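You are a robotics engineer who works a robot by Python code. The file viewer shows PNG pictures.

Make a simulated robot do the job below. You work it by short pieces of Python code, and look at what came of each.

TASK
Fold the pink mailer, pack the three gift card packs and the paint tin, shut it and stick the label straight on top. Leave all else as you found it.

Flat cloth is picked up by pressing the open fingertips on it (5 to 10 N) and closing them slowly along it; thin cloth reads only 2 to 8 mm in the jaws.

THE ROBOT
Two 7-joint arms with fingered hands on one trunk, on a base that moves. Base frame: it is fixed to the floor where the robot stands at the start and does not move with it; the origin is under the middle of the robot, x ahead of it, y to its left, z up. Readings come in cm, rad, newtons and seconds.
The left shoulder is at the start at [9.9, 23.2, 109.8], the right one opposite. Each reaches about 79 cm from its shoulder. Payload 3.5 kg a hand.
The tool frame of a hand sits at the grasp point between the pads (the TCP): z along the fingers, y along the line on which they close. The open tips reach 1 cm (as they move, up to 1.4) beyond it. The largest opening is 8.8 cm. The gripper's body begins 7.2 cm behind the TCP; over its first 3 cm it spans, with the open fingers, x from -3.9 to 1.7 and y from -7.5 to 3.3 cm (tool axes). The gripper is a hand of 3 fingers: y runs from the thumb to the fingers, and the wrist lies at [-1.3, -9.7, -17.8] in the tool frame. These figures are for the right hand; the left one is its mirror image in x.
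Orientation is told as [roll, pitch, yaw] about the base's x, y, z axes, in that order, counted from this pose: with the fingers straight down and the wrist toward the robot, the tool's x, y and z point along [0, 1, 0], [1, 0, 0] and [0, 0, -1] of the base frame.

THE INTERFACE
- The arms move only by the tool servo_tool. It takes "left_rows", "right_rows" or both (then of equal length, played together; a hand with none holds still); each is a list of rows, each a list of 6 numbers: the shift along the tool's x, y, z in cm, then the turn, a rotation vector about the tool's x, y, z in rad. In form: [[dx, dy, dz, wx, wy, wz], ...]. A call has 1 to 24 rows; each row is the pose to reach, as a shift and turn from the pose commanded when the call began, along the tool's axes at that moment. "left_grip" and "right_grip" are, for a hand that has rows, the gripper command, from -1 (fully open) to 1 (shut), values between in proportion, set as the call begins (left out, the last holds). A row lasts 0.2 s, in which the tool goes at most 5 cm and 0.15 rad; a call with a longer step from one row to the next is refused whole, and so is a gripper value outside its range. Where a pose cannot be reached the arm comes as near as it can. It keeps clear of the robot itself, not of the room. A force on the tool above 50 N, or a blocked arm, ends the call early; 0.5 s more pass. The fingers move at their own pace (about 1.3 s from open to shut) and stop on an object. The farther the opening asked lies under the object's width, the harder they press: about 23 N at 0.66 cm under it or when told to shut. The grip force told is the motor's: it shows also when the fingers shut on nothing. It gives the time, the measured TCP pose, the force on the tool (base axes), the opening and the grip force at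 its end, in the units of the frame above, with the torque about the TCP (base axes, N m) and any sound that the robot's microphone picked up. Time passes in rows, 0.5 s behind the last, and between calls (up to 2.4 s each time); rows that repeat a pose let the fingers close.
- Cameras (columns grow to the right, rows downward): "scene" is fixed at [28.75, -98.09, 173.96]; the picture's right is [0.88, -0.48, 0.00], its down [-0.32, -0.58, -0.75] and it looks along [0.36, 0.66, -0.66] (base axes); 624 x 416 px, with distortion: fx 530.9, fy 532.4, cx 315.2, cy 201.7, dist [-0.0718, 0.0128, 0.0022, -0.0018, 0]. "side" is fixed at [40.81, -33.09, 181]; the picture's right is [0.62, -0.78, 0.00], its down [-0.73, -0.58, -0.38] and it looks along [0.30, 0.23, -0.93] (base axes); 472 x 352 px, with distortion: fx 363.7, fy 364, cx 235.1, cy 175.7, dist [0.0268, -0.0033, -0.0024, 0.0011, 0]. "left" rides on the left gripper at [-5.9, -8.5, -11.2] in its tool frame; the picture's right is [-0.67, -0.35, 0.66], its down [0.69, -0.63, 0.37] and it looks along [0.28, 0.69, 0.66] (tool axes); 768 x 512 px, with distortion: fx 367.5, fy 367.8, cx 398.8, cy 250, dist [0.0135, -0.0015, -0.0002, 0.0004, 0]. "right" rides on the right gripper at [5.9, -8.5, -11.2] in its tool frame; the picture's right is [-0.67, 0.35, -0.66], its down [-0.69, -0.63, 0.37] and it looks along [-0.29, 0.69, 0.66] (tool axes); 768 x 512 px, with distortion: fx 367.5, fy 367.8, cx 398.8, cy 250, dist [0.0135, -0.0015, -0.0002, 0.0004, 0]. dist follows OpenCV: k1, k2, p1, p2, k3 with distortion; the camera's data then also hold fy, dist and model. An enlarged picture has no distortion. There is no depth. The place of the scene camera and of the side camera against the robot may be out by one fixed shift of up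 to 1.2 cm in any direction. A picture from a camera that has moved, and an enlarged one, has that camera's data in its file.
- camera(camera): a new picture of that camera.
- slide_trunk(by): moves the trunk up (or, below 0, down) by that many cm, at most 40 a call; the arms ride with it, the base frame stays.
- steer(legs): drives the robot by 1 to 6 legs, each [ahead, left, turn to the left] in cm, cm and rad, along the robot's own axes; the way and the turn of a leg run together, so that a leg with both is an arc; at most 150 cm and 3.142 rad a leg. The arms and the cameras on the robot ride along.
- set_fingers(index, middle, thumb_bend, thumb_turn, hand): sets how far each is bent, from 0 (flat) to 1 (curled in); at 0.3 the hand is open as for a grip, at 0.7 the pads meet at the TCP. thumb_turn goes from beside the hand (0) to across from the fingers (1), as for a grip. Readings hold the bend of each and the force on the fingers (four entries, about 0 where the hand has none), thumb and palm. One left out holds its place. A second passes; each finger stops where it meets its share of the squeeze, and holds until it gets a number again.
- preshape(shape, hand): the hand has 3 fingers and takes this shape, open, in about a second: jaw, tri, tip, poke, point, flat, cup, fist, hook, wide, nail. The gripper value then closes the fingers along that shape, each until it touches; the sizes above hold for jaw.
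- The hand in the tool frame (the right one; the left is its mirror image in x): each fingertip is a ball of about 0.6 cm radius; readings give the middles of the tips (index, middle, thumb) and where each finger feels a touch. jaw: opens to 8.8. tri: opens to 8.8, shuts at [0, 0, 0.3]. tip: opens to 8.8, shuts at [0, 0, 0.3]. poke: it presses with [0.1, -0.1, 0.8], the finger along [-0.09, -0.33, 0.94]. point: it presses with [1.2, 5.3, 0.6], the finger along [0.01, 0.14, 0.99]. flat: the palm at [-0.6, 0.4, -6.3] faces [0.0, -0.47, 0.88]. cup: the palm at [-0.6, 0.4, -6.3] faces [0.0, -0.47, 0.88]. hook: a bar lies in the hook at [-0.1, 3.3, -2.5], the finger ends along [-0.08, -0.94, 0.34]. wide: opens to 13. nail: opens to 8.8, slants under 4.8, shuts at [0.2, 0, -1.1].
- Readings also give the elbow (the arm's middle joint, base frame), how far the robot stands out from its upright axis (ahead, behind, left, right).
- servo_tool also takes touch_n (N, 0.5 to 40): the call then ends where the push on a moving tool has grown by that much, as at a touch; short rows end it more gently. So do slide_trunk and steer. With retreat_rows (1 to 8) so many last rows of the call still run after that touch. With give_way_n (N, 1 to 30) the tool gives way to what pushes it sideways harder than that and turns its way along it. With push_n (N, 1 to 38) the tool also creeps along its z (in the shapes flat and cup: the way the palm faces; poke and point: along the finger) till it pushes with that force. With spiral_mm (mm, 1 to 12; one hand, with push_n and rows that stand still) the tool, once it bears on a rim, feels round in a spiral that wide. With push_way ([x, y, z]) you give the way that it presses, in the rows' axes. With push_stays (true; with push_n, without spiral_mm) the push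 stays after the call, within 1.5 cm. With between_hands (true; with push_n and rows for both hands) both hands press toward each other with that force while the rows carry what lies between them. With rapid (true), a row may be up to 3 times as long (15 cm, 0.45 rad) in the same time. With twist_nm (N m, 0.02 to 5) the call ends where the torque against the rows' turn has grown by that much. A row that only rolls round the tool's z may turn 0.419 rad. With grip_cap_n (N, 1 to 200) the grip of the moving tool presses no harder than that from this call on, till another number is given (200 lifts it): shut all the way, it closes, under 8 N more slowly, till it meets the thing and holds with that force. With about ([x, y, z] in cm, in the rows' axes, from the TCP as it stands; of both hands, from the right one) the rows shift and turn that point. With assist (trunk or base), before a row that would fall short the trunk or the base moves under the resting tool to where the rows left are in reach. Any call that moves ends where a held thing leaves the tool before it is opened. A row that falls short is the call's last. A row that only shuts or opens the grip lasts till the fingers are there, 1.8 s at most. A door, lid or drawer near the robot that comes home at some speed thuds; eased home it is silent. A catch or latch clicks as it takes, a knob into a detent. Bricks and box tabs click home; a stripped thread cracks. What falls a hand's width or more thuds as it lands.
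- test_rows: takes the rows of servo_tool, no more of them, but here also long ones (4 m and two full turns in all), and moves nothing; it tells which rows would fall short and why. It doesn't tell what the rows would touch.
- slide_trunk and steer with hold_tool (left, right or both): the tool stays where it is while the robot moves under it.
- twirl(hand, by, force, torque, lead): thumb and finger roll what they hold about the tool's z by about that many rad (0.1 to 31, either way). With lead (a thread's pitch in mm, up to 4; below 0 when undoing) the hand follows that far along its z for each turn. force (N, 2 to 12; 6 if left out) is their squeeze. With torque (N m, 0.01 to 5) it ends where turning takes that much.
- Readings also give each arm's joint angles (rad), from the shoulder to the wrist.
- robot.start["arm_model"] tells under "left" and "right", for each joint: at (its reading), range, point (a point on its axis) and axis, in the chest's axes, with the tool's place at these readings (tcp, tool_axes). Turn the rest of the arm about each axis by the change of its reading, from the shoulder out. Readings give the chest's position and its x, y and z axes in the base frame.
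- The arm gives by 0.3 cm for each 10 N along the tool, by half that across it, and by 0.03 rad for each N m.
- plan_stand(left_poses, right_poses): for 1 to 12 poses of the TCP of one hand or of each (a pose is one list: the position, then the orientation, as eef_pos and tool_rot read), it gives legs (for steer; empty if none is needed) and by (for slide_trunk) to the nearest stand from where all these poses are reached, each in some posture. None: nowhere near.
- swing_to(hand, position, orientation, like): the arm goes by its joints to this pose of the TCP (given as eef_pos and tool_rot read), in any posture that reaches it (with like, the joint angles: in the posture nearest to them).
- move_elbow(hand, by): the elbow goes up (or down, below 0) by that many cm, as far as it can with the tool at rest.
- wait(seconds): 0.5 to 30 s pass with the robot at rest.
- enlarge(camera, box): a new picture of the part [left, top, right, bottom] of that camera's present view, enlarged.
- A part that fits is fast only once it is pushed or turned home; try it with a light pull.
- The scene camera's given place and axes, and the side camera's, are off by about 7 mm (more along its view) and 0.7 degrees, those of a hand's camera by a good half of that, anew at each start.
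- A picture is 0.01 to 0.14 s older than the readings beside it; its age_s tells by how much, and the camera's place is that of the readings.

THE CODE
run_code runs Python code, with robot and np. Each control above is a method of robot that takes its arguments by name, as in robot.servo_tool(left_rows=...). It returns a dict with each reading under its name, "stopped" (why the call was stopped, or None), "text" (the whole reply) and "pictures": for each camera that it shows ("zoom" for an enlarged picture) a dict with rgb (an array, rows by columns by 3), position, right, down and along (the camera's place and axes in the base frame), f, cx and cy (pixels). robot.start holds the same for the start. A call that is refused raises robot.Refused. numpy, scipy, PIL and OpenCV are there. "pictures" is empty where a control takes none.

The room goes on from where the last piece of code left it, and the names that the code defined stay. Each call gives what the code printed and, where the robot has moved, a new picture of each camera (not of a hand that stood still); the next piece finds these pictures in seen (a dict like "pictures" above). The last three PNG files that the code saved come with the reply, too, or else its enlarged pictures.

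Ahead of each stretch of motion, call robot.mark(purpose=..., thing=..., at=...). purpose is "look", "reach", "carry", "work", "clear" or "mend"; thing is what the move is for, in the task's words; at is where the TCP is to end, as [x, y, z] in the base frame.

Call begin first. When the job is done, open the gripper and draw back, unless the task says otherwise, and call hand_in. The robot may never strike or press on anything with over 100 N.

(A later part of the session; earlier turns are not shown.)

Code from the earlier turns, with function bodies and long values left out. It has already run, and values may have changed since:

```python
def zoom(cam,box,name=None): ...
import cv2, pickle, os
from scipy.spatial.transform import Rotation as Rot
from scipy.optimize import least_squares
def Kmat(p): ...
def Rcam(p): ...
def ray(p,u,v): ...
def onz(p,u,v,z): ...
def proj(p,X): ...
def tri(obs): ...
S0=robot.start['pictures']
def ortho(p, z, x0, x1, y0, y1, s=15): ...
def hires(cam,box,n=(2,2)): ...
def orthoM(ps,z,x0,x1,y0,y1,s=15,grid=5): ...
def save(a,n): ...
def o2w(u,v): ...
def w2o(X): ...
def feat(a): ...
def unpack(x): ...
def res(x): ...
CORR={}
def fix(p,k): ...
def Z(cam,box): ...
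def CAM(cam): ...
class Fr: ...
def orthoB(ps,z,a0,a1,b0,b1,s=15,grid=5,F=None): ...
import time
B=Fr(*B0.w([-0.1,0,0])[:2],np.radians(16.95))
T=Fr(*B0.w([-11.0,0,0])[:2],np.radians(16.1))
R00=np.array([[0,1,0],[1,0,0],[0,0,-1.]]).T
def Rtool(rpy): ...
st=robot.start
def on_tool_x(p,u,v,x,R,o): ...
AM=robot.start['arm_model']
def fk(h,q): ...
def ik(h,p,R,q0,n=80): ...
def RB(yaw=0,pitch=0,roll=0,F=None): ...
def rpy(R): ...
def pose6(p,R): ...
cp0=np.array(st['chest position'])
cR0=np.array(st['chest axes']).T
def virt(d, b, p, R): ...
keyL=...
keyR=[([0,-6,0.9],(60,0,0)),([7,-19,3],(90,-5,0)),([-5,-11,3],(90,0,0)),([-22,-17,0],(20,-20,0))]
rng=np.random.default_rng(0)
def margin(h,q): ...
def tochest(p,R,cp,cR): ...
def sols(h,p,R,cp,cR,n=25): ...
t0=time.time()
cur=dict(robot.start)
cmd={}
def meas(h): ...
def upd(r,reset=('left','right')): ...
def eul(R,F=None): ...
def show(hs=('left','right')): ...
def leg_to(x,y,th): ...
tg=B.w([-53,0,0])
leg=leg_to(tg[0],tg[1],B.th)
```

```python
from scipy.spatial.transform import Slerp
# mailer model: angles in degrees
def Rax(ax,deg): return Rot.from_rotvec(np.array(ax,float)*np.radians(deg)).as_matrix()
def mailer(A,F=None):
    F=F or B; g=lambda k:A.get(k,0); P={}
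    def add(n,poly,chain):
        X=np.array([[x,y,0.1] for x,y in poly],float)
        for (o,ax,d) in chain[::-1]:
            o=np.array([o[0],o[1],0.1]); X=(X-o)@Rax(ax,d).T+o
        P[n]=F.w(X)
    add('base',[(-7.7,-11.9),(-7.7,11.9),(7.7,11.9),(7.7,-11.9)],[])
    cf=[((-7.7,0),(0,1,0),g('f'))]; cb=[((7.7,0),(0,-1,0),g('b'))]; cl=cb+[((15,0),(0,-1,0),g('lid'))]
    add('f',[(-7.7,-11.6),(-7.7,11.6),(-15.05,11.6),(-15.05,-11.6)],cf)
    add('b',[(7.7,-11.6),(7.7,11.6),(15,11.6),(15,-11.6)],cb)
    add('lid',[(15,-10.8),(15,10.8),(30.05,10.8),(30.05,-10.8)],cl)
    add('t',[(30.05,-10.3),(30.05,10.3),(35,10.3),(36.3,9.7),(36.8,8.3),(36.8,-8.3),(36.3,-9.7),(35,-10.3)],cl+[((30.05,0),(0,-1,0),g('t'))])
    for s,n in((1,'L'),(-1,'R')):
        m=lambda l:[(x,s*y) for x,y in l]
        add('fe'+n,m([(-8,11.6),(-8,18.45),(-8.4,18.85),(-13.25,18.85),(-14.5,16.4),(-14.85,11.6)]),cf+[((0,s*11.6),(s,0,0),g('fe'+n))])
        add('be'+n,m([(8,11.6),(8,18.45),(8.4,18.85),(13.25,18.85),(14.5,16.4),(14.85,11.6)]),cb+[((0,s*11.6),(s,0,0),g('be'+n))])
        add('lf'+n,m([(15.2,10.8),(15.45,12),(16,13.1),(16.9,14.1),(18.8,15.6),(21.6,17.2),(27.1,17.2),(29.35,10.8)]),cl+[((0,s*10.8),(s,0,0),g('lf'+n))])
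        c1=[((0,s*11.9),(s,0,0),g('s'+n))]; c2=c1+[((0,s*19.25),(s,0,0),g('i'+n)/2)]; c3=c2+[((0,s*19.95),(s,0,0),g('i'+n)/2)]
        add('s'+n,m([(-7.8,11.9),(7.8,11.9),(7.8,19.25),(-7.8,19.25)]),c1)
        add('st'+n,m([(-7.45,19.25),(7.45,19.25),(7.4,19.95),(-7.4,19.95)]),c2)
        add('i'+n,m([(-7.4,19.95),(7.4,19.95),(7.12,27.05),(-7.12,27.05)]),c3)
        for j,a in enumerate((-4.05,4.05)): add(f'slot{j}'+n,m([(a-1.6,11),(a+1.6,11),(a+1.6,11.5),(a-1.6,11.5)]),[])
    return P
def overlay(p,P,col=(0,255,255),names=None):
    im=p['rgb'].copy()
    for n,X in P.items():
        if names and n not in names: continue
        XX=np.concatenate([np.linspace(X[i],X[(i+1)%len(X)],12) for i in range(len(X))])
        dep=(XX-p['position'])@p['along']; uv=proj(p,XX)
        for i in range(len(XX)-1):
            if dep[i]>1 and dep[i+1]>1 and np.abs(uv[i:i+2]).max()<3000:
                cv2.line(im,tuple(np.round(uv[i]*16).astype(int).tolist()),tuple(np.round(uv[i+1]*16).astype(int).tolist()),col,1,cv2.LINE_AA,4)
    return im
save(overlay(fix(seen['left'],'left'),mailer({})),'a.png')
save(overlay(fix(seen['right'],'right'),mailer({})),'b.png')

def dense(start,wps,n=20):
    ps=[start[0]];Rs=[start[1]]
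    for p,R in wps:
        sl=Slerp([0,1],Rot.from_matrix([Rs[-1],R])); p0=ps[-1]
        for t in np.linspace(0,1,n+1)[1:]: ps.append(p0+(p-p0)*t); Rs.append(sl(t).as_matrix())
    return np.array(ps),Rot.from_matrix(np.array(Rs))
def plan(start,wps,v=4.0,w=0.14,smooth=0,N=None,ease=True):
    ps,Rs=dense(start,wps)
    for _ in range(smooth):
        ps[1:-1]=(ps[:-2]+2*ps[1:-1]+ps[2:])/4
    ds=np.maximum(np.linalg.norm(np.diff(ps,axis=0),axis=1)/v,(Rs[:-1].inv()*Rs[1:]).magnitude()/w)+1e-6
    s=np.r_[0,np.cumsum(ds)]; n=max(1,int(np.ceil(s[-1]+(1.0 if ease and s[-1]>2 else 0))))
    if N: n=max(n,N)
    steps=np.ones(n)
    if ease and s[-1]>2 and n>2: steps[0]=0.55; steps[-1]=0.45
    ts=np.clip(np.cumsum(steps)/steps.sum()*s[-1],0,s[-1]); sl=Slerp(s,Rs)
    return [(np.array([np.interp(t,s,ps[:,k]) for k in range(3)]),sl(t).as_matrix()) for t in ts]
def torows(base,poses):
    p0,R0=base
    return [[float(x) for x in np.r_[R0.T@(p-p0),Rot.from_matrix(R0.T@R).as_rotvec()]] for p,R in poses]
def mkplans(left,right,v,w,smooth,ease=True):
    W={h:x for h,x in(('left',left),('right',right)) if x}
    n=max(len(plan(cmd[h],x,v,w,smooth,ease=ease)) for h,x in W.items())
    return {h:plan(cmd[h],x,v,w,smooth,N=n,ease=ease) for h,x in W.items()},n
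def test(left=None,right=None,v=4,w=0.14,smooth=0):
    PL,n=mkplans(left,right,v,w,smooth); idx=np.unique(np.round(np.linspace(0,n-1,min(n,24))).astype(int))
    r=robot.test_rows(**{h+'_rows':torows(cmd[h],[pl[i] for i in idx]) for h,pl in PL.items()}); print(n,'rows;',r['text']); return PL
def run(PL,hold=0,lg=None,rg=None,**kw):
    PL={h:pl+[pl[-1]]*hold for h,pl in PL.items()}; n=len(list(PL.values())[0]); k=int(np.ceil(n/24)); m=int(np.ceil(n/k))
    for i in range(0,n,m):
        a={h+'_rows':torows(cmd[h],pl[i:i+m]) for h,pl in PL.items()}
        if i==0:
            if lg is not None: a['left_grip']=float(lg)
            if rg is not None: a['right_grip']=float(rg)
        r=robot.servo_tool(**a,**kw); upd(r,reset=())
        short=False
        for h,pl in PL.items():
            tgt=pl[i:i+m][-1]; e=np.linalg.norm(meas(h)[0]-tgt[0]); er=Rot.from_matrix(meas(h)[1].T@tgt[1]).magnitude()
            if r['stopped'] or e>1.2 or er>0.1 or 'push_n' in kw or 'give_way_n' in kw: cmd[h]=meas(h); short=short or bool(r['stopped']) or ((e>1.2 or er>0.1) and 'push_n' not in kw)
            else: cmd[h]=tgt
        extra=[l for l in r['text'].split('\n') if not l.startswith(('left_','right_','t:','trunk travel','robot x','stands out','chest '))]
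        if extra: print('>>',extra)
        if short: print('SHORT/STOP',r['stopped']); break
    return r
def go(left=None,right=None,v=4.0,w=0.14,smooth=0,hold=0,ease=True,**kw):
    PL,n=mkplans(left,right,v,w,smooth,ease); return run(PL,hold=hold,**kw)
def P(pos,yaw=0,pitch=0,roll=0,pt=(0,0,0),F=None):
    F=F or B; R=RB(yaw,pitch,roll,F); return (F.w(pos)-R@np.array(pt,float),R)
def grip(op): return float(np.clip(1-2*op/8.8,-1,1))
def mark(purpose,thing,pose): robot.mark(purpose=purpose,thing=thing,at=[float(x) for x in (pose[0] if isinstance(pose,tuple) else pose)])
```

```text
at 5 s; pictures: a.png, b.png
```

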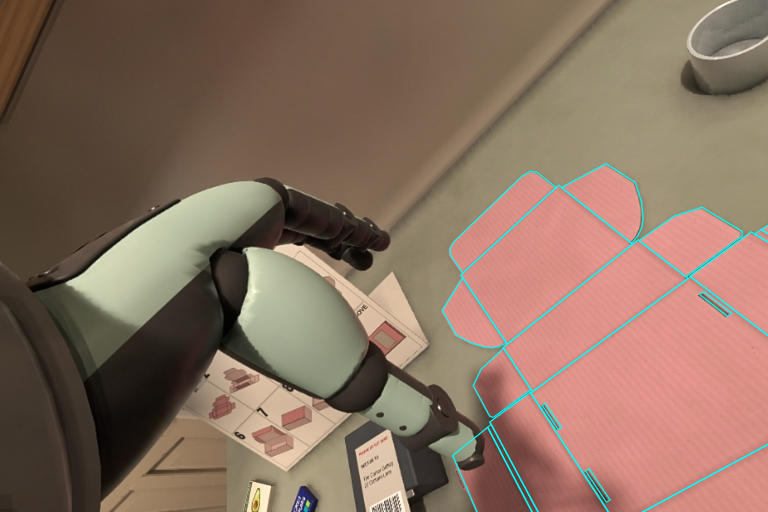

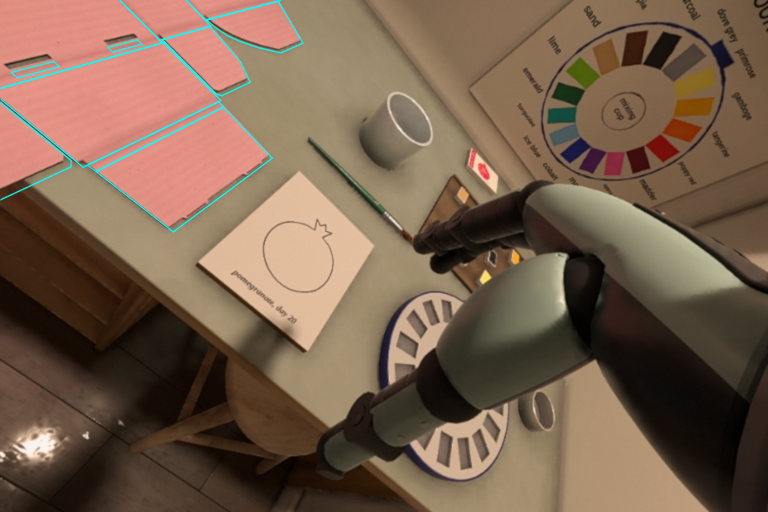

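```python
TH=np.array([0,-2.15,0.45])
def wallpt(th,r,off,H=(-7.7,0.1),b=6):
    t=np.radians(th); return [H[0]-r*np.cos(t)+off*np.sin(t),b,H[1]+r*np.sin(t)+off*np.cos(t)]
L1=P([-17,6,14],0,-35,pt=TH); L2=P([-19.5,6,1.2],0,-62,pt=TH); L3=P([-14.3,6,-1.5],0,-62,pt=TH)
R1=P([-3,-18,14],55,0); R2=P([1.5,-11,3.2],75,0)
arc=[P(wallpt(t,r,-0.7),0,pi,pt=TH) for t,r,pi in ((0,6.6,-62),(15,6.3,-60),(30,5.8,-56),(45,5.5,-46),(60,5.5,-35),(75,5.5,-24),(90,5.5,-12),(100,5.5,-4),(110,5.5,4))]
_=test(left=[L1,L2],right=[R1,R2],smooth=60)
_=test(left=[L1,L2,L3]+arc)
```

```text
12 rows; every row is in reach
left fingertips at the last pose, as now bent (base frame): [[49.5, -25.1, 87.7], [49.2, -23.8, 87.8], [44.8, -26.1, 79.0]]
right fingertips at the last pose, as now bent (base frame): [[70.5, -30.8, 83.0], [71.9, -30.6, 82.9], [71.4, -40.6, 83.2]]
22 rows; every row is in reach
left fingertips at the last pose, as now bent (base frame): [[65.7, -20.2, 85.5], [65.4, -18.8, 85.4], [56.1, -22.6, 86.3]]
at 5 s; pictures: scene, side
```

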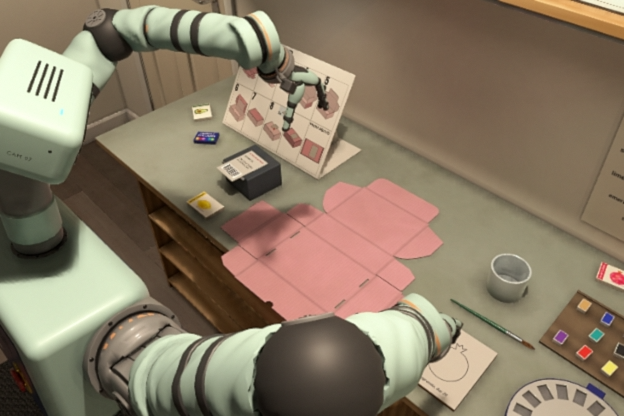

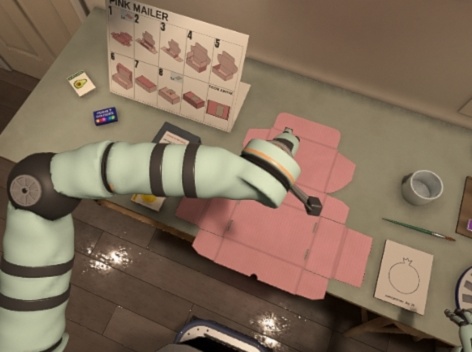

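```python
VIEWS=[('left',dict(seen['left']) if 'left' in seen else None)]
VIEWS=[(k,zoom(k,[0,0,768,512])) for k in ('left','right')]
mark('reach','pink mailer',L2)
go(left=[L1,L2],right=[R1,R2],smooth=60,lg=grip(3.0)); show(); print(cur['left_fingertips'],cur['left_bend'],cur['chest position'])
```

```text
>> ["left joints allow a turn about the tool's z of: [2.443, -0.873]", "right joints allow a turn about the tool's z of: [2.967, -0.873]"]
t 9.3 stopped: None []
left tcp [-18.92   6.06   3.54] ypr [  0.1 -61.7   0. ] F [ 0.36 -0.53  0.6 ] open 3.1 gf 0.0 ff [0.0, 0.1, 0.0, 0.1, 0.0, 0.1]
   tips [-17.59   5.54   5.41] [-17.62   6.98   5.18] [-19.84   6.04   1.51] q [ 0.76  0.4  -1.91  1.84  0.04 -2.71  3.03] el [-30.  32.  15.]
right tcp [  1.45 -10.96   3.19] ypr [75.   0.   0.2] F [ 0.26 -0.18  1.5 ] open 8.77 gf 0.2 ff [0.0, 0.0, 0.0, 0.0, 0.0, 0.0]
   tips [ 2.27 -6.09  3.02] [ 3.66 -6.34  2.92] [  0.21 -15.77   3.08] q [ 0.88  0.62 -0.74  1.28  1.76 -1.28 -0.45] el [-25. -35.  23.]
[[-0.52, 2.28, 0.28], [0.92, 2.06, 0.37], [-0.02, -2.22, 0.15]] [0.57, 0.57, 0.55, 1.0] [16.12, -40.18, 118.78]
at 9 s; pictures: scene, right, left, side, 068_zoom.png, 069_zoom.png
```

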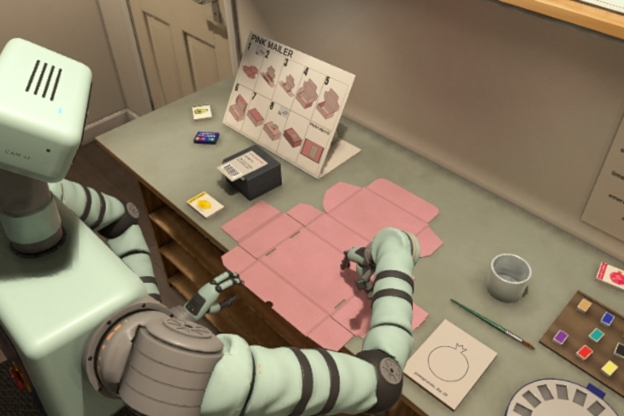

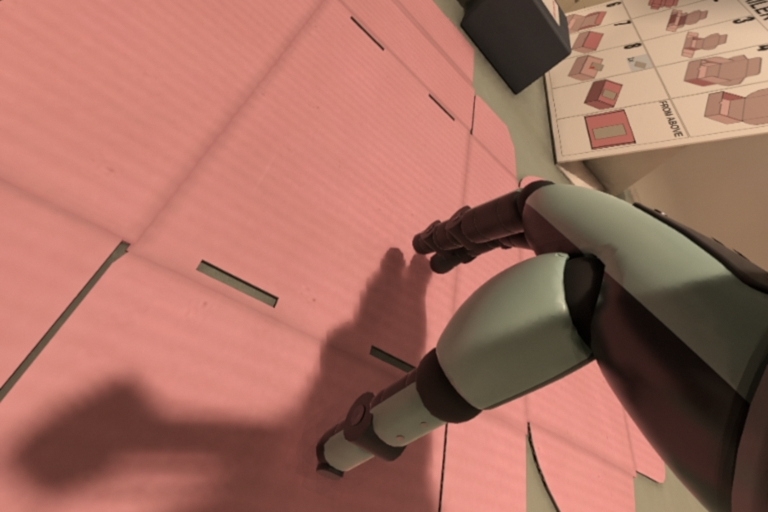

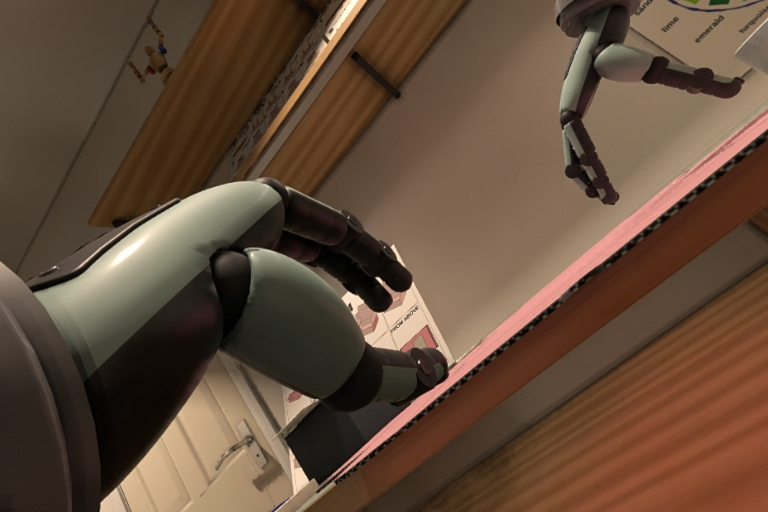

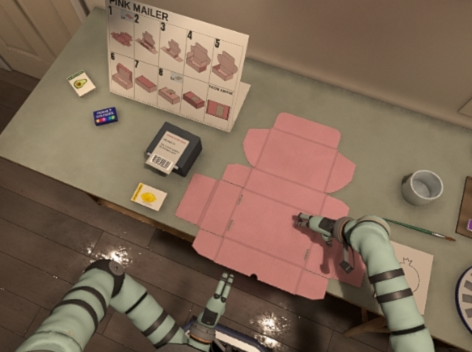

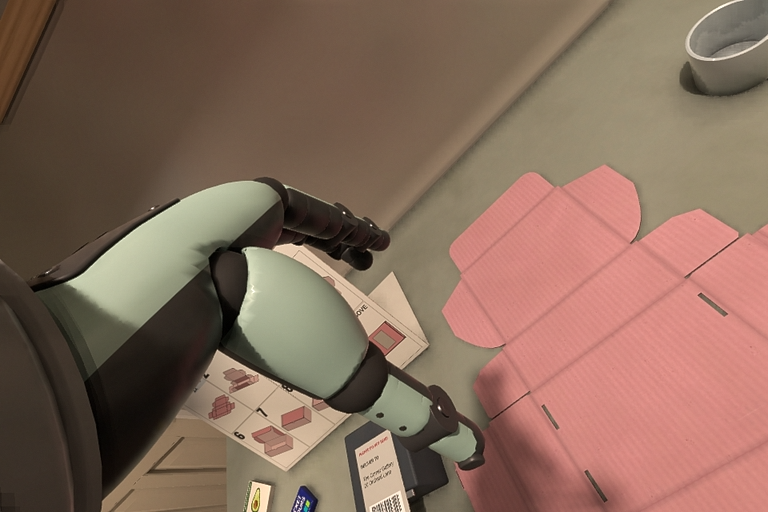

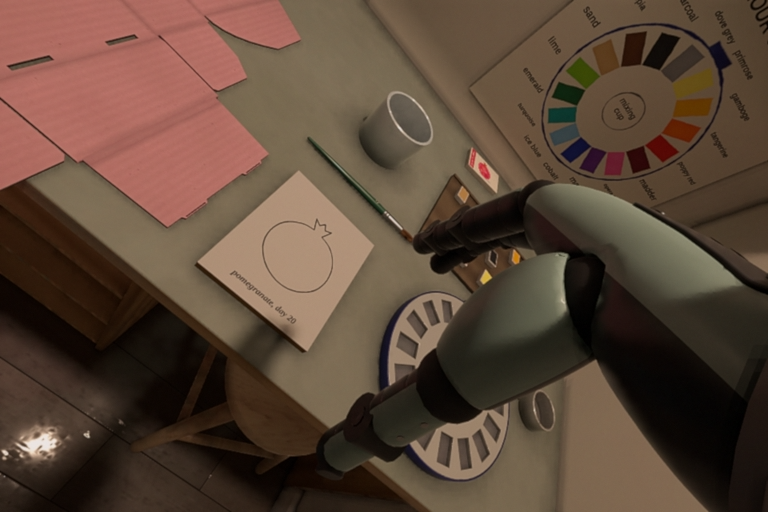

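```python
def tipsW(h):
    p,R=meas(h); return p+np.array(cur[h+'_fingertips'])@R.T
def drawtips(p,im):
    for h in('left','right'):
        for X in tipsW(h):
            d=(X-p['position'])@p['along']
            if d>2:
                uv=proj(p,X)[0]
                if np.abs(uv).max()<3000: cv2.circle(im,(int(uv[0]*16),int(uv[1]*16)),int(16*0.6*p['f']/d),(0,255,0),1,cv2.LINE_AA,4)
    return im
VIEWS+= [(k,seen[k]) for k in ('left','right')]
for k in('left','right'):
    p=fix(seen[k],k); save(drawtips(p,overlay(p,mailer({}))),k+'.png')
p1=Z('scene',[180,230,400,330]); p2=Z('side',[200,190,350,310])
save(np.vstack([drawtips(p1,overlay(p1,mailer({}))),np.pad(drawtips(p2,overlay(p2,mailer({}))),((0,0),(0,p1['rgb'].shape[1]-p2['rgb'].shape[1]),(0,0)))]),'c.png')
```

```text
at 9 s; pictures: left.png, right.png, c.png
```

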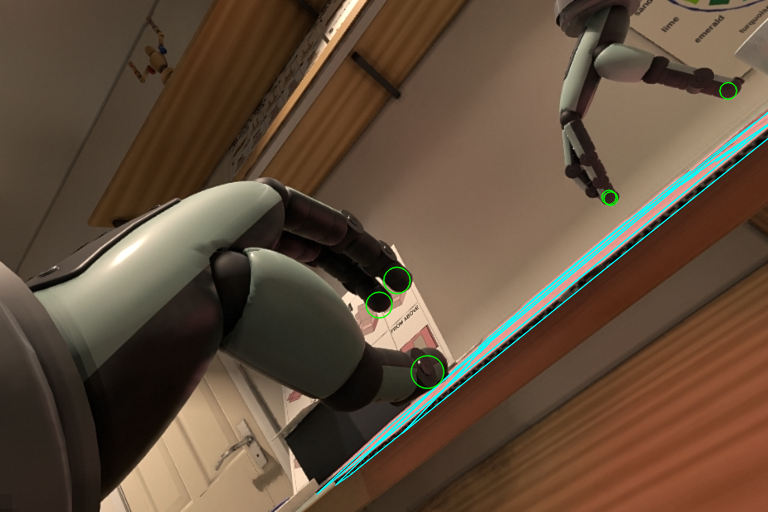

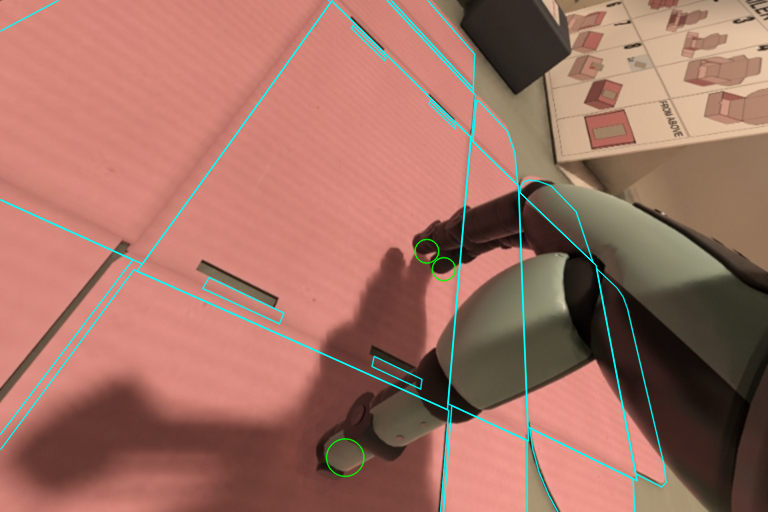

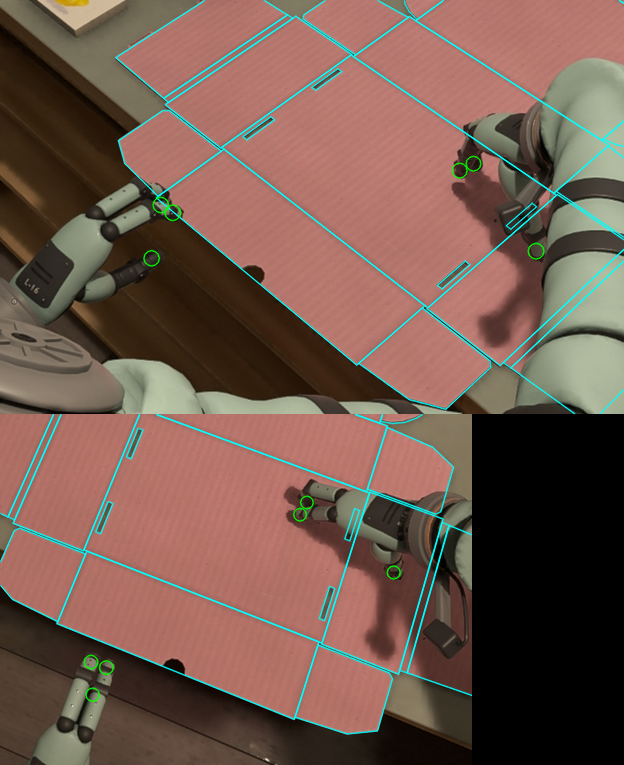

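```python
pr2=seen['right']; pr1=VIEWS[1][1]; pr0=S0['right']
ob=[(pr2,(200,265),(-5.65,-11.25)),(pr2,(276,302.5),(-2.45,-11.25)),(pr2,(371,350),(2.45,-11.25)),(pr2,(351,17),(-5.65,11.25)),(pr2,(383,49),(-2.45,11.25)),(pr2,(429,95),(2.45,11.25)),(pr2,(454,120),(5.65,11.25)),
(pr1,(29,62),(-4.05,-11.25)),(pr1,(121,39.5),(4.05,-11.25)),(pr1,(169,225),(-7.12,-27.05)),(pr1,(267,156),(7.12,-27.05)),(pr1,(300,40),(27.1,-17.2)),
(pr0,(414,106),(4.05,-11.25)),(pr0,(405,147),(-4.05,-11.25))]
def r2(x):
    CORR['right']=(x[:3],x[3:6]); r=[]
    for p,uv,ab in ob: r+=list((proj(fix(p,'right'),B.w([ab[0],ab[1],0.15]))[0]-uv)/1.5)
    return np.r_[r,x[:3]/0.25,x[3:6]/0.004]
s2=least_squares(r2,np.zeros(6)); print(s2.x[:3],np.degrees(s2.x[3:]),r2(s2.x).round(1))
R3=P([1.5,-11,0.3],75,0)
mark('work','pink mailer (hold the base down)',R3)
go(right=[R3],v=0.5,touch_n=5,ease=False); show(['right']); print(cur['text'])
```

```text
[-0.23  0.37  0.26] [ 0.5  -0.04 -0.05] [-0.5  0.5  0.9  1.1  0.1  0.2 -0.7  0.3  0.1  1.  -0.8 -0.2 -0.3  0.2  1.7 -0.3  0.4 -0.1 -1.   0.3  0.9 -2.   0.1 -0.1 -1.3 -1.6 -1.  -2.1 -0.9
  1.5  1.1  2.2 -0.2 -0.2]
>> ["right joints allow a turn about the tool's z of: [3.142, -0.873]", "stopped in row 6 (right hand): the force on the tool changed by as much as was asked; the commanded pose now lies on the row's line, as far along as the tool got"]
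SHORT/STOP stopped in row 6 (right hand): the force on the tool changed by as much as was asked; the commanded pose now lies on the row's line, as far along as the tool got
t 11.1 stopped: stopped in row 6 (right hand): the force on the tool changed by as much as was asked; the commanded pose now lies on the row's line, as far along as the tool got []
right tcp [  1.46 -10.9    1.19] ypr [75.  -0.1  0.2] F [0.15 0.48 0.9 ] open 8.77 gf 0.1 ff [0.0, 0.7, 0.0, 0.1, 0.0, 0.0]
   tips [ 2.27 -6.02  1.03] [ 3.67 -6.27  0.93] [  0.22 -15.71   1.07] q [ 0.87  0.59 -0.74  1.23  1.75 -1.25 -0.51] el [-25. -34.  22.]
t: 11.1
left_eef_pos: [46.87, -25.31, 83.54]
left_tool_rot: [0.0, -1.077, 0.298]
left_force: [-0.2, 1.0, 0.2]
left_wrist_torque: [-0.02, 0.0, -0.03]
left_opening: 3.1
left_grasp_force: 0.0
left_shape: jaw
left_bend: [0.57, 0.57, 0.55, 1.0]
left_finger forces: [0.1, 0.0, 0.0, 0.0, 0.0, 0.0]
left_fingertips: [[-0.52, 2.28, 0.28], [0.92, 2.06, 0.37], [-0.02, -2.22, 0.15]]
left_joint angles: [0.759, 0.398, -1.911, 1.838, 0.04, -2.707, 3.026]
left_elbow: [28.49, -4.07, 95.46]
right_eef_pos: [71.3, -35.59, 81.19]
right_tool_rot: [0.003, -0.002, 1.604]
right_force: [0.0, 0.5, 0.9]
right_wrist_torque: [0.02, -0.03, -0.03]
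right_opening: 8.77
right_grasp_force: 0.1
right_shape: jaw
right_bend: [0.3, 0.3, 0.3, 0.97]
right_finger forces: [0.0, 0.7, 0.0, 0.1, 0.0, 0.0]
right_fingertips: [[0.48, 4.92, 0.17], [-0.93, 5.04, 0.27], [-0.05, -4.97, 0.11]]
right_touch: [-, [-0.81, 5.24, 1.03], -]
right_joint angles: [0.866, 0.592, -0.738, 1.229, 1.747, -1.253, -0.506]
right_elbow: [52.73, -65.81, 102.0]
right joints allow a turn about the tool's z of: [3.142, -0.873]
trunk travel left (down, up): [-26.4, 19.1]
robot x, y, heading: [15.59, -40.62, 0.299]
stands out: [58.6, 25.1, 37.4, 43.3]
chest position: [16.12, -40.18, 118.77]
chest axes: [[0.9497, 0.2965, -0.1003], [-0.298, 0.9546, 0.0004], [0.0959, 0.0295, 0.995]]
stopped in row 6 (right hand): the force on the tool changed by as much as was asked; the commanded pose now lies on the row's line, as far along as the tool got
at 11 s; pictures: scene, right, side
```

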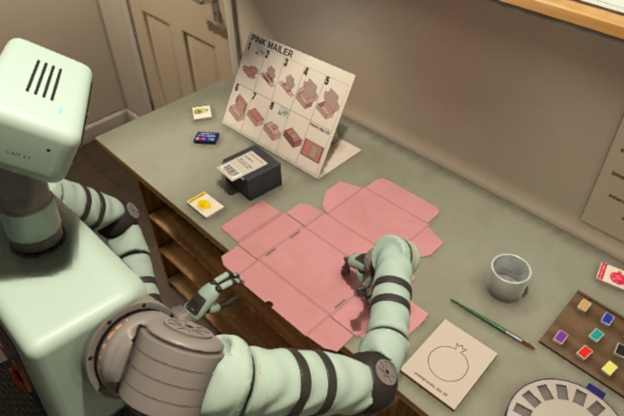

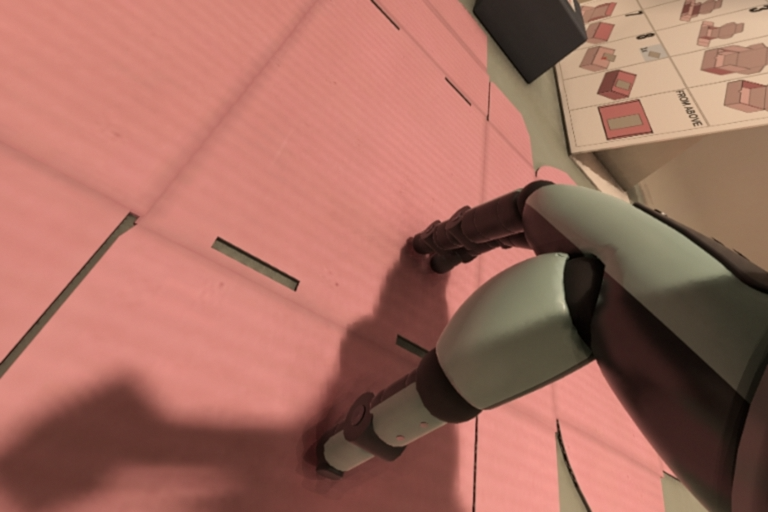

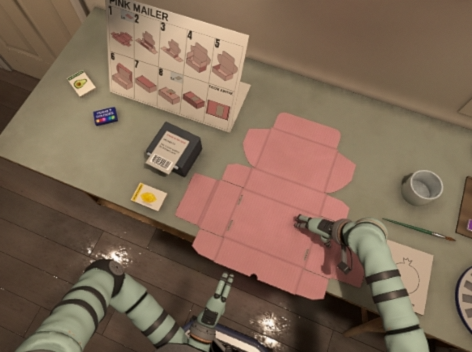

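```python
mark('reach','pink mailer front wall',L3)
go(left=[L3],right=[P([1.5,-11,0.92],75,0)],v=2.0); show()
if max(cur['left_finger forces'])<1 and cur['right_force'][2]>3:
    mark('work','pink mailer front wall',arc[-1])
    go(left=arc,v=1.2,w=0.1,hold=3); show(); print(cur.get('left_touch'))
```

```text
>> ["left joints allow a turn about the tool's z of: [2.793, -0.873]", "right joints allow a turn about the tool's z of: [3.142, -0.873]"]
t 12.3 stopped: None []
left tcp [-13.72   6.03   0.8 ] ypr [  0.1 -61.8   0.1] F [-0.31 -0.32 -0.2 ] open 3.1 gf 0.0 ff [0.1, 0.0, 0.0, 0.0, 0.0, 0.0]
   tips [-12.39   5.51   2.68] [-12.43   6.95   2.44] [-14.64   6.01  -1.23] q [ 0.79  0.39 -1.86  1.66 -0.1  -2.41  2.94] el [-29.  31.  16.]
right tcp [  1.4  -11.11   1.22] ypr [75.  -0.2 -0.2] F [-0.4  -0.61  6.1 ] open 8.79 gf 0.1 ff [0.0, 5.7, 0.1, 0.0, 0.1, 0.0]
   tips [ 2.21 -6.23  1.06] [ 3.56 -6.35  0.89] [  0.16 -15.93   1.1 ] q [ 0.86  0.59 -0.74  1.23  1.74 -1.25 -0.51] el [-25. -35.  22.]
>> ["left joints allow a turn about the tool's z of: [2.793, -0.698]"]
t 16.6 stopped: None []
left tcp [-4.2   6.06  6.13] ypr [ 0.   3.8 -0.2] F [-2.87  2.23 -0.5 ] open 2.83 gf 0.1 ff [0.1, 0.0, 0.0, 0.1, 2.7, 0.0]
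   tips [-1.94  5.54  5.7 ] [-2.17  6.98  5.62] [-6.25  5.93  5.97] q [ 1.15  0.63 -1.26  1.8   1.1  -1.67  1.96] el [-21.  35.  28.]
right tcp [  1.42 -11.08   1.19] ypr [74.7 -0.2 -0.3] F [ 0.67 -0.2   5.8 ] open 8.73 gf 0.2 ff [0.1, 6.1, 0.1, 0.0, 0.0, 0.0]
   tips [ 2.25 -6.2   1.03] [ 3.56 -6.58  0.86] [  0.16 -15.88   1.07] q [ 0.86  0.6  -0.74  1.24  1.74 -1.24 -0.5 ] el [-25. -34.  22.]
[None, None, [-0.27, -1.62, 0.1]]
at 17 s; pictures: scene, left, side
```

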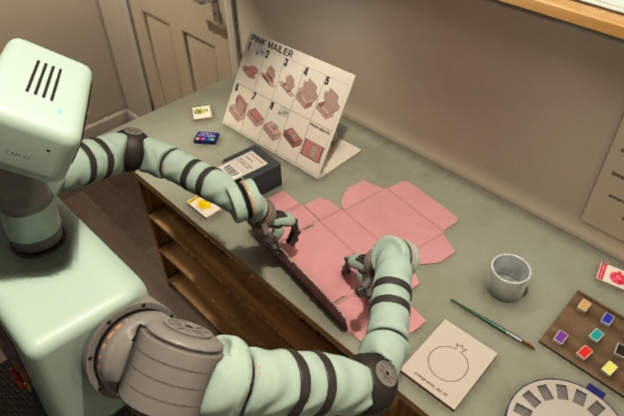

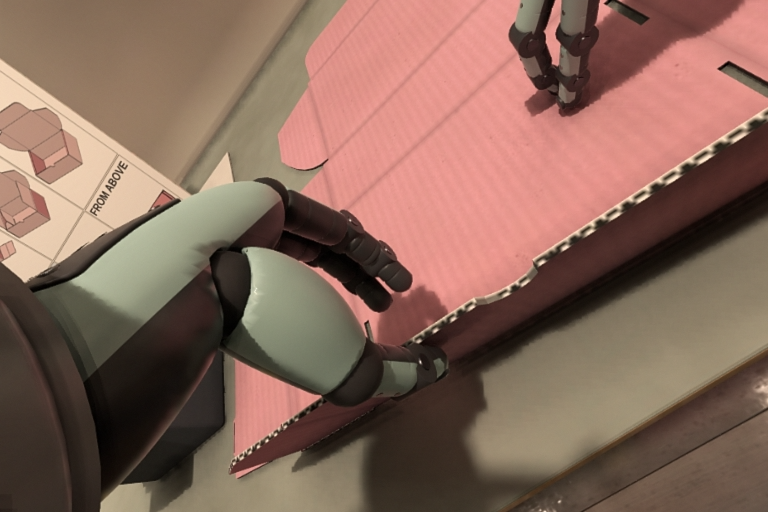

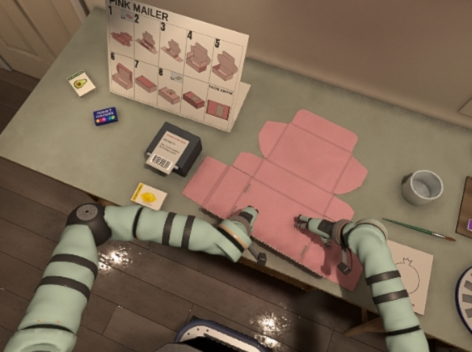

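```python
Hs=[fix(p,'side') for p in hires('side',[165,95,395,305],(2,2))]
save(orthoB(Hs,0.15,-17,41,-32,32,16),'b_side.png')
p1=Z('scene',[230,170,470,345]); save(p1['rgb'],'c.png')
p2=CAM('right'); save(p2['rgb'],'r.png')
```

```text
at 17 s; pictures: b_side.png, c.png, r.png
```

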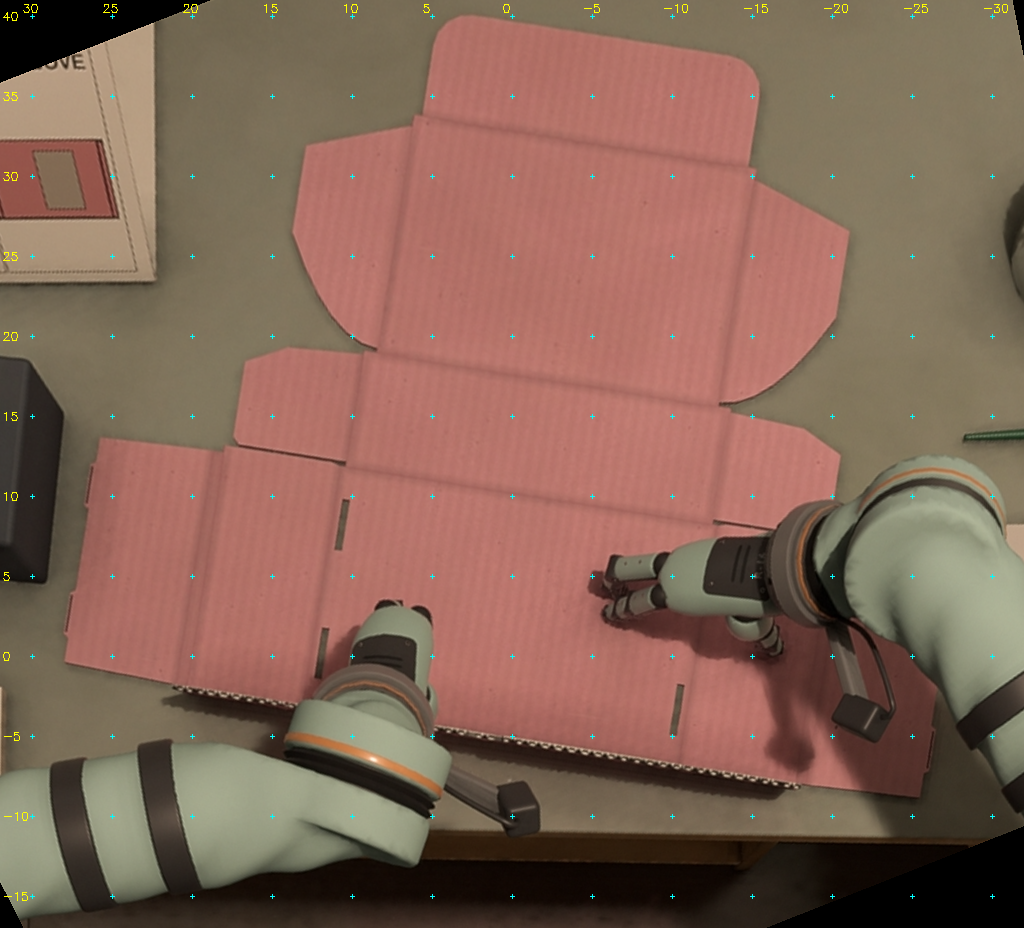

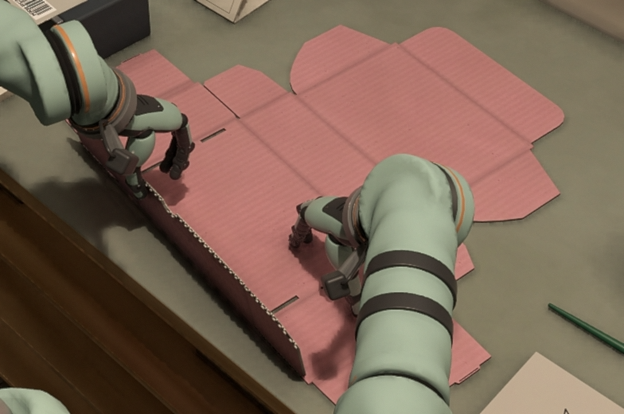

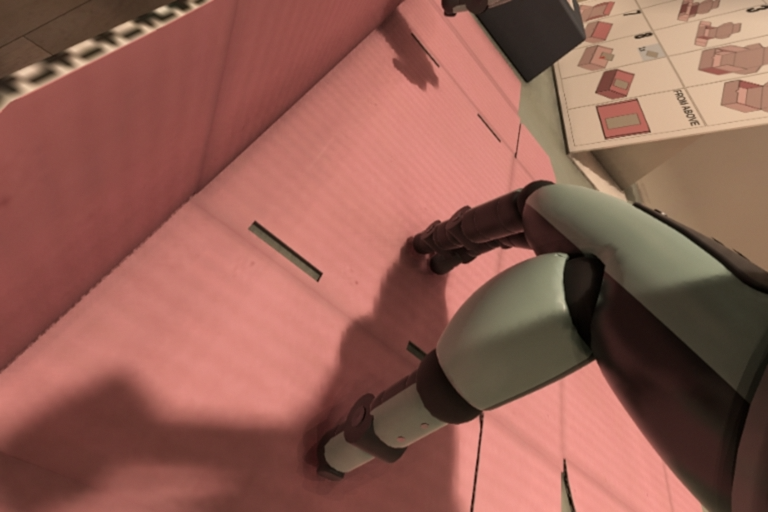

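```python
def fitbox(obs,A0,free=(),F0=None,fitpose=True):
    # obs: (picture,(u,v),panel,vertex index or (i,j,t))
    F0=F0 or B
    def mk(x):
        F=Fr(F0.o[0]+x[0],F0.o[1]+x[1],F0.th+np.radians(x[2])) if fitpose else F0
        A=dict(A0); A.update({k:x[3+i] for i,k in enumerate(free)}); return F,A
    def rs(x):
        F,A=mk(x); Pn=mailer(A,F); r=[]
        for p,uv,n,i in obs:
            d=ray(p,*uv); o=p['position']
            if isinstance(i,int): r+=list(np.cross(Pn[n][i]-o,d))
            elif i=='c': r+=list(np.cross(Pn[n].mean(0)-o,d))
            else:
                a,b=Pn[n][i[0]],Pn[n][i[1]]; nn=np.cross(b-a,d); r.append((a-o)@nn/np.linalg.norm(nn))
        return np.r_[r,x[:3]*1e-3]
    s=least_squares(rs,[0,0,0]+[A0.get(k,0) for k in free]); F,A=mk(s.x)
    print('pose in T',T.l(F.o)[:2],round(np.degrees(F.th-T.th),1),{k:round(float(A[k]),1) for k in free},'rms',np.sqrt(np.mean(s.fun**2)).round(3))
    return F,A
B1=B
Bn=Fr(*B.w([2.45,0.15,0])[:2],B.th-np.radians(8.9))
F,A=fitbox([(p2,(251,226),'slot0R',(0,3)),(p2,(286,251),'slot0R','c'),(p2,(424,50),'slot0L','c'),(p2,(489,128),'slot1L','c'),(p2,(120,35),'f',(2,3))][1:],{'f':83},['f'],Bn)
F,A=fitbox([(p2,(120,35),'f',(2,3))],{'f':83},['f'],Bn,fitpose=False)
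mark('mend','pink mailer front wall',cmd['left'])
run({'left':[cmd['left']]*3},lg=-1); show()
save(CAM('right')['rgb'],'r.png')
```

```text
pose in T [13.51  0.32] -8.4 {'f': 82.9} rms 0.047
pose in T [13.35  0.26] -8.1 {'f': 83.5} rms 0.0
>> ["left joints allow a turn about the tool's z of: [2.793, -0.698]"]
t 18.3 stopped: None []
left tcp [-4.18  6.    6.09] ypr [ 0.2  3.8 -0.1] F [-0.72 -0.3   1.2 ] open 8.77 gf 0.1 ff [0.0, 0.0, 0.1, 0.1, 0.4, 0.1]
   tips [0.69 5.51 5.56] [0.84 6.91 5.38] [-9.34  5.9   6.28] q [ 1.15  0.62 -1.26  1.8   1.1  -1.68  1.96] el [-21.  35.  28.]
right tcp [  1.43 -11.13   1.18] ypr [74.7 -0.2 -0.3] F [ 1.11 -1.17  6.9 ] open 8.75 gf 0.0 ff [0.0, 6.1, 0.1, 0.1, 0.1, 0.0]
   tips [ 2.27 -6.26  1.02] [ 3.71 -6.56  0.93] [  0.17 -15.94   1.06] q [ 0.86  0.6  -0.74  1.24  1.74 -1.24 -0.5 ] el [-25. -34.  22.]
at 18 s; pictures: scene, left, side, r.png
```

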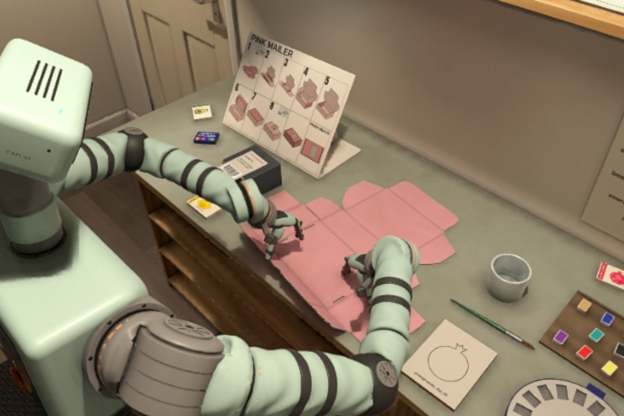

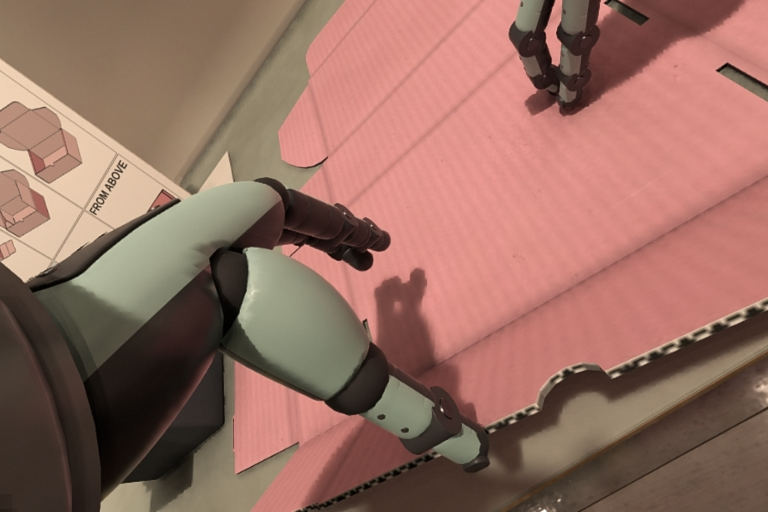

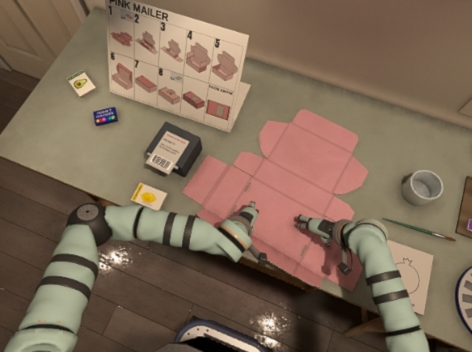

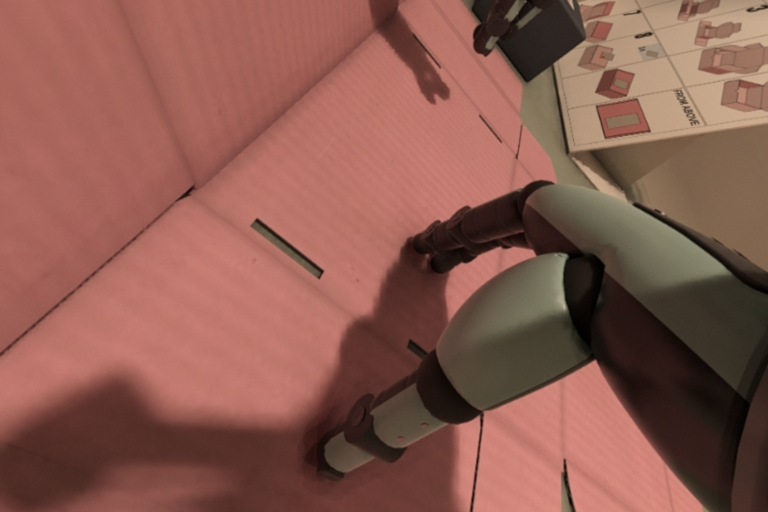

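```python
pl_=fix(seen['left'],'left'); pr_=CAM('right')
B=F
F,A=fitbox([(pl_,(700,337),'f',(2,3)),(pl_,(400,468),'f',(2,3)),(pl_,(630,9),'slot1R','c'),(pl_,(721,67),'slot0R',(1,2)),(pr_,(287,249),'slot0R','c'),(pr_,(426,50),'slot0L','c'),(pr_,(489,128),'slot1L','c')],{'f':52},['f'],B)
B=F
save(drawtips(pl_,overlay(pl_,mailer(A))),'l.png'); show()
```

```text
pose in T [13.51  0.3 ] -8.8 {'f': 49.1} rms 0.048
t 18.3 stopped: None []
left tcp [-7.68  4.59  6.09] ypr [ 9.9  3.8 -0.1] F [-0.66 -0.42  1.2 ] open 8.77 gf 0.1 ff [0.0, 0.0, 0.1, 0.1, 0.4, 0.1]
   tips [-2.8   4.93  5.56] [-2.88  6.34  5.38] [-12.75   3.63   6.28] q [ 1.15  0.62 -1.26  1.8   1.1  -1.68  1.96] el [-29.  30.  28.]
right tcp [  0.73 -11.35   1.18] ypr [84.4 -0.2 -0.3] F [ 1.29 -0.97  6.9 ] open 8.75 gf 0.0 ff [0.0, 6.1, 0.1, 0.1, 0.1, 0.0]
   tips [ 0.74 -6.41  1.02] [ 2.21 -6.46  0.93] [  0.3  -16.3    1.06] q [ 0.86  0.6  -0.74  1.24  1.74 -1.24 -0.5 ] el [-21. -39.  22.]
at 18 s; pictures: l.png
```

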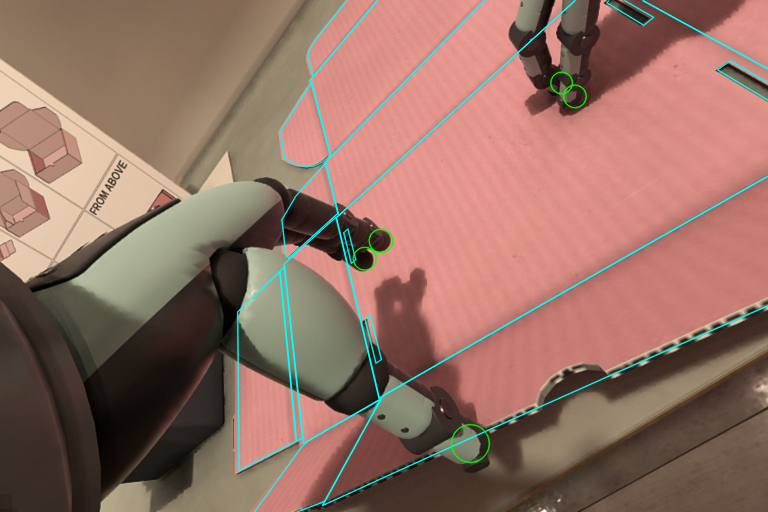

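```python
TH=np.array([0,-2.22,0.15])
La=P([-14.2,4.5,7.0],8,0,pt=[0,-5.03,0.12])
Ra=P([2.5,-6.7,1.9],90,0)
mark('mend','pink mailer (re-seat the holding hand)',P([2.5,-6.7,-0.5],90,0))
go(left=[La],right=[P([0.9,-10.8,2.0],85,0),Ra],v=2.5,smooth=20)
upd(robot.preshape(shape='wide',hand='right'),reset=()); show(); print(cur['right_fingertips'],cur['right_bend'])
pl_=CAM('left'); save(drawtips(pl_,overlay(pl_,mailer(A))),'l.png')
```

```text
>> ["left joints allow a turn about the tool's z of: [5.236, -0.698]", "right joints allow a turn about the tool's z of: [2.967, -0.349]"]
t 20.5 stopped: None []
left tcp [-9.14  5.37  7.4 ] ypr [8.3 0.1 0. ] F [-0.5   0.06  0.4 ] open 8.62 gf 0.1 ff [0.0, 0.0, 0.1, 0.0, 0.0, 0.0]
   tips [-4.23  5.58  7.19] [-4.26  6.99  7.02] [-14.1    4.65   7.32] q [ 1.13  0.68 -1.27  1.93  1.04 -1.72  2.01] el [-30.  32.  28.]
right tcp [ 2.46 -6.66  1.75] ypr [90.4  0.3 -0.2] F [-0.56 -0.43 -0.5 ] open 12.83 gf 0.0 ff [0.0, 0.0, 0.0, 0.0, 0.0, 0.1]
   tips [1.92 0.37 2.85] [3.44 0.21 2.77] [  2.59 -13.65   2.97] q [ 0.99  0.45 -0.75  1.01  1.79 -1.31 -0.62] el [-20. -34.  23.]
[[0.48, 7.03, -1.14], [-1.03, 6.86, -1.06], [-0.08, -7.0, -1.18]] [0.13, 0.16, 0.0, 1.0]
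at 21 s; pictures: scene, right, left, side, l.png
```

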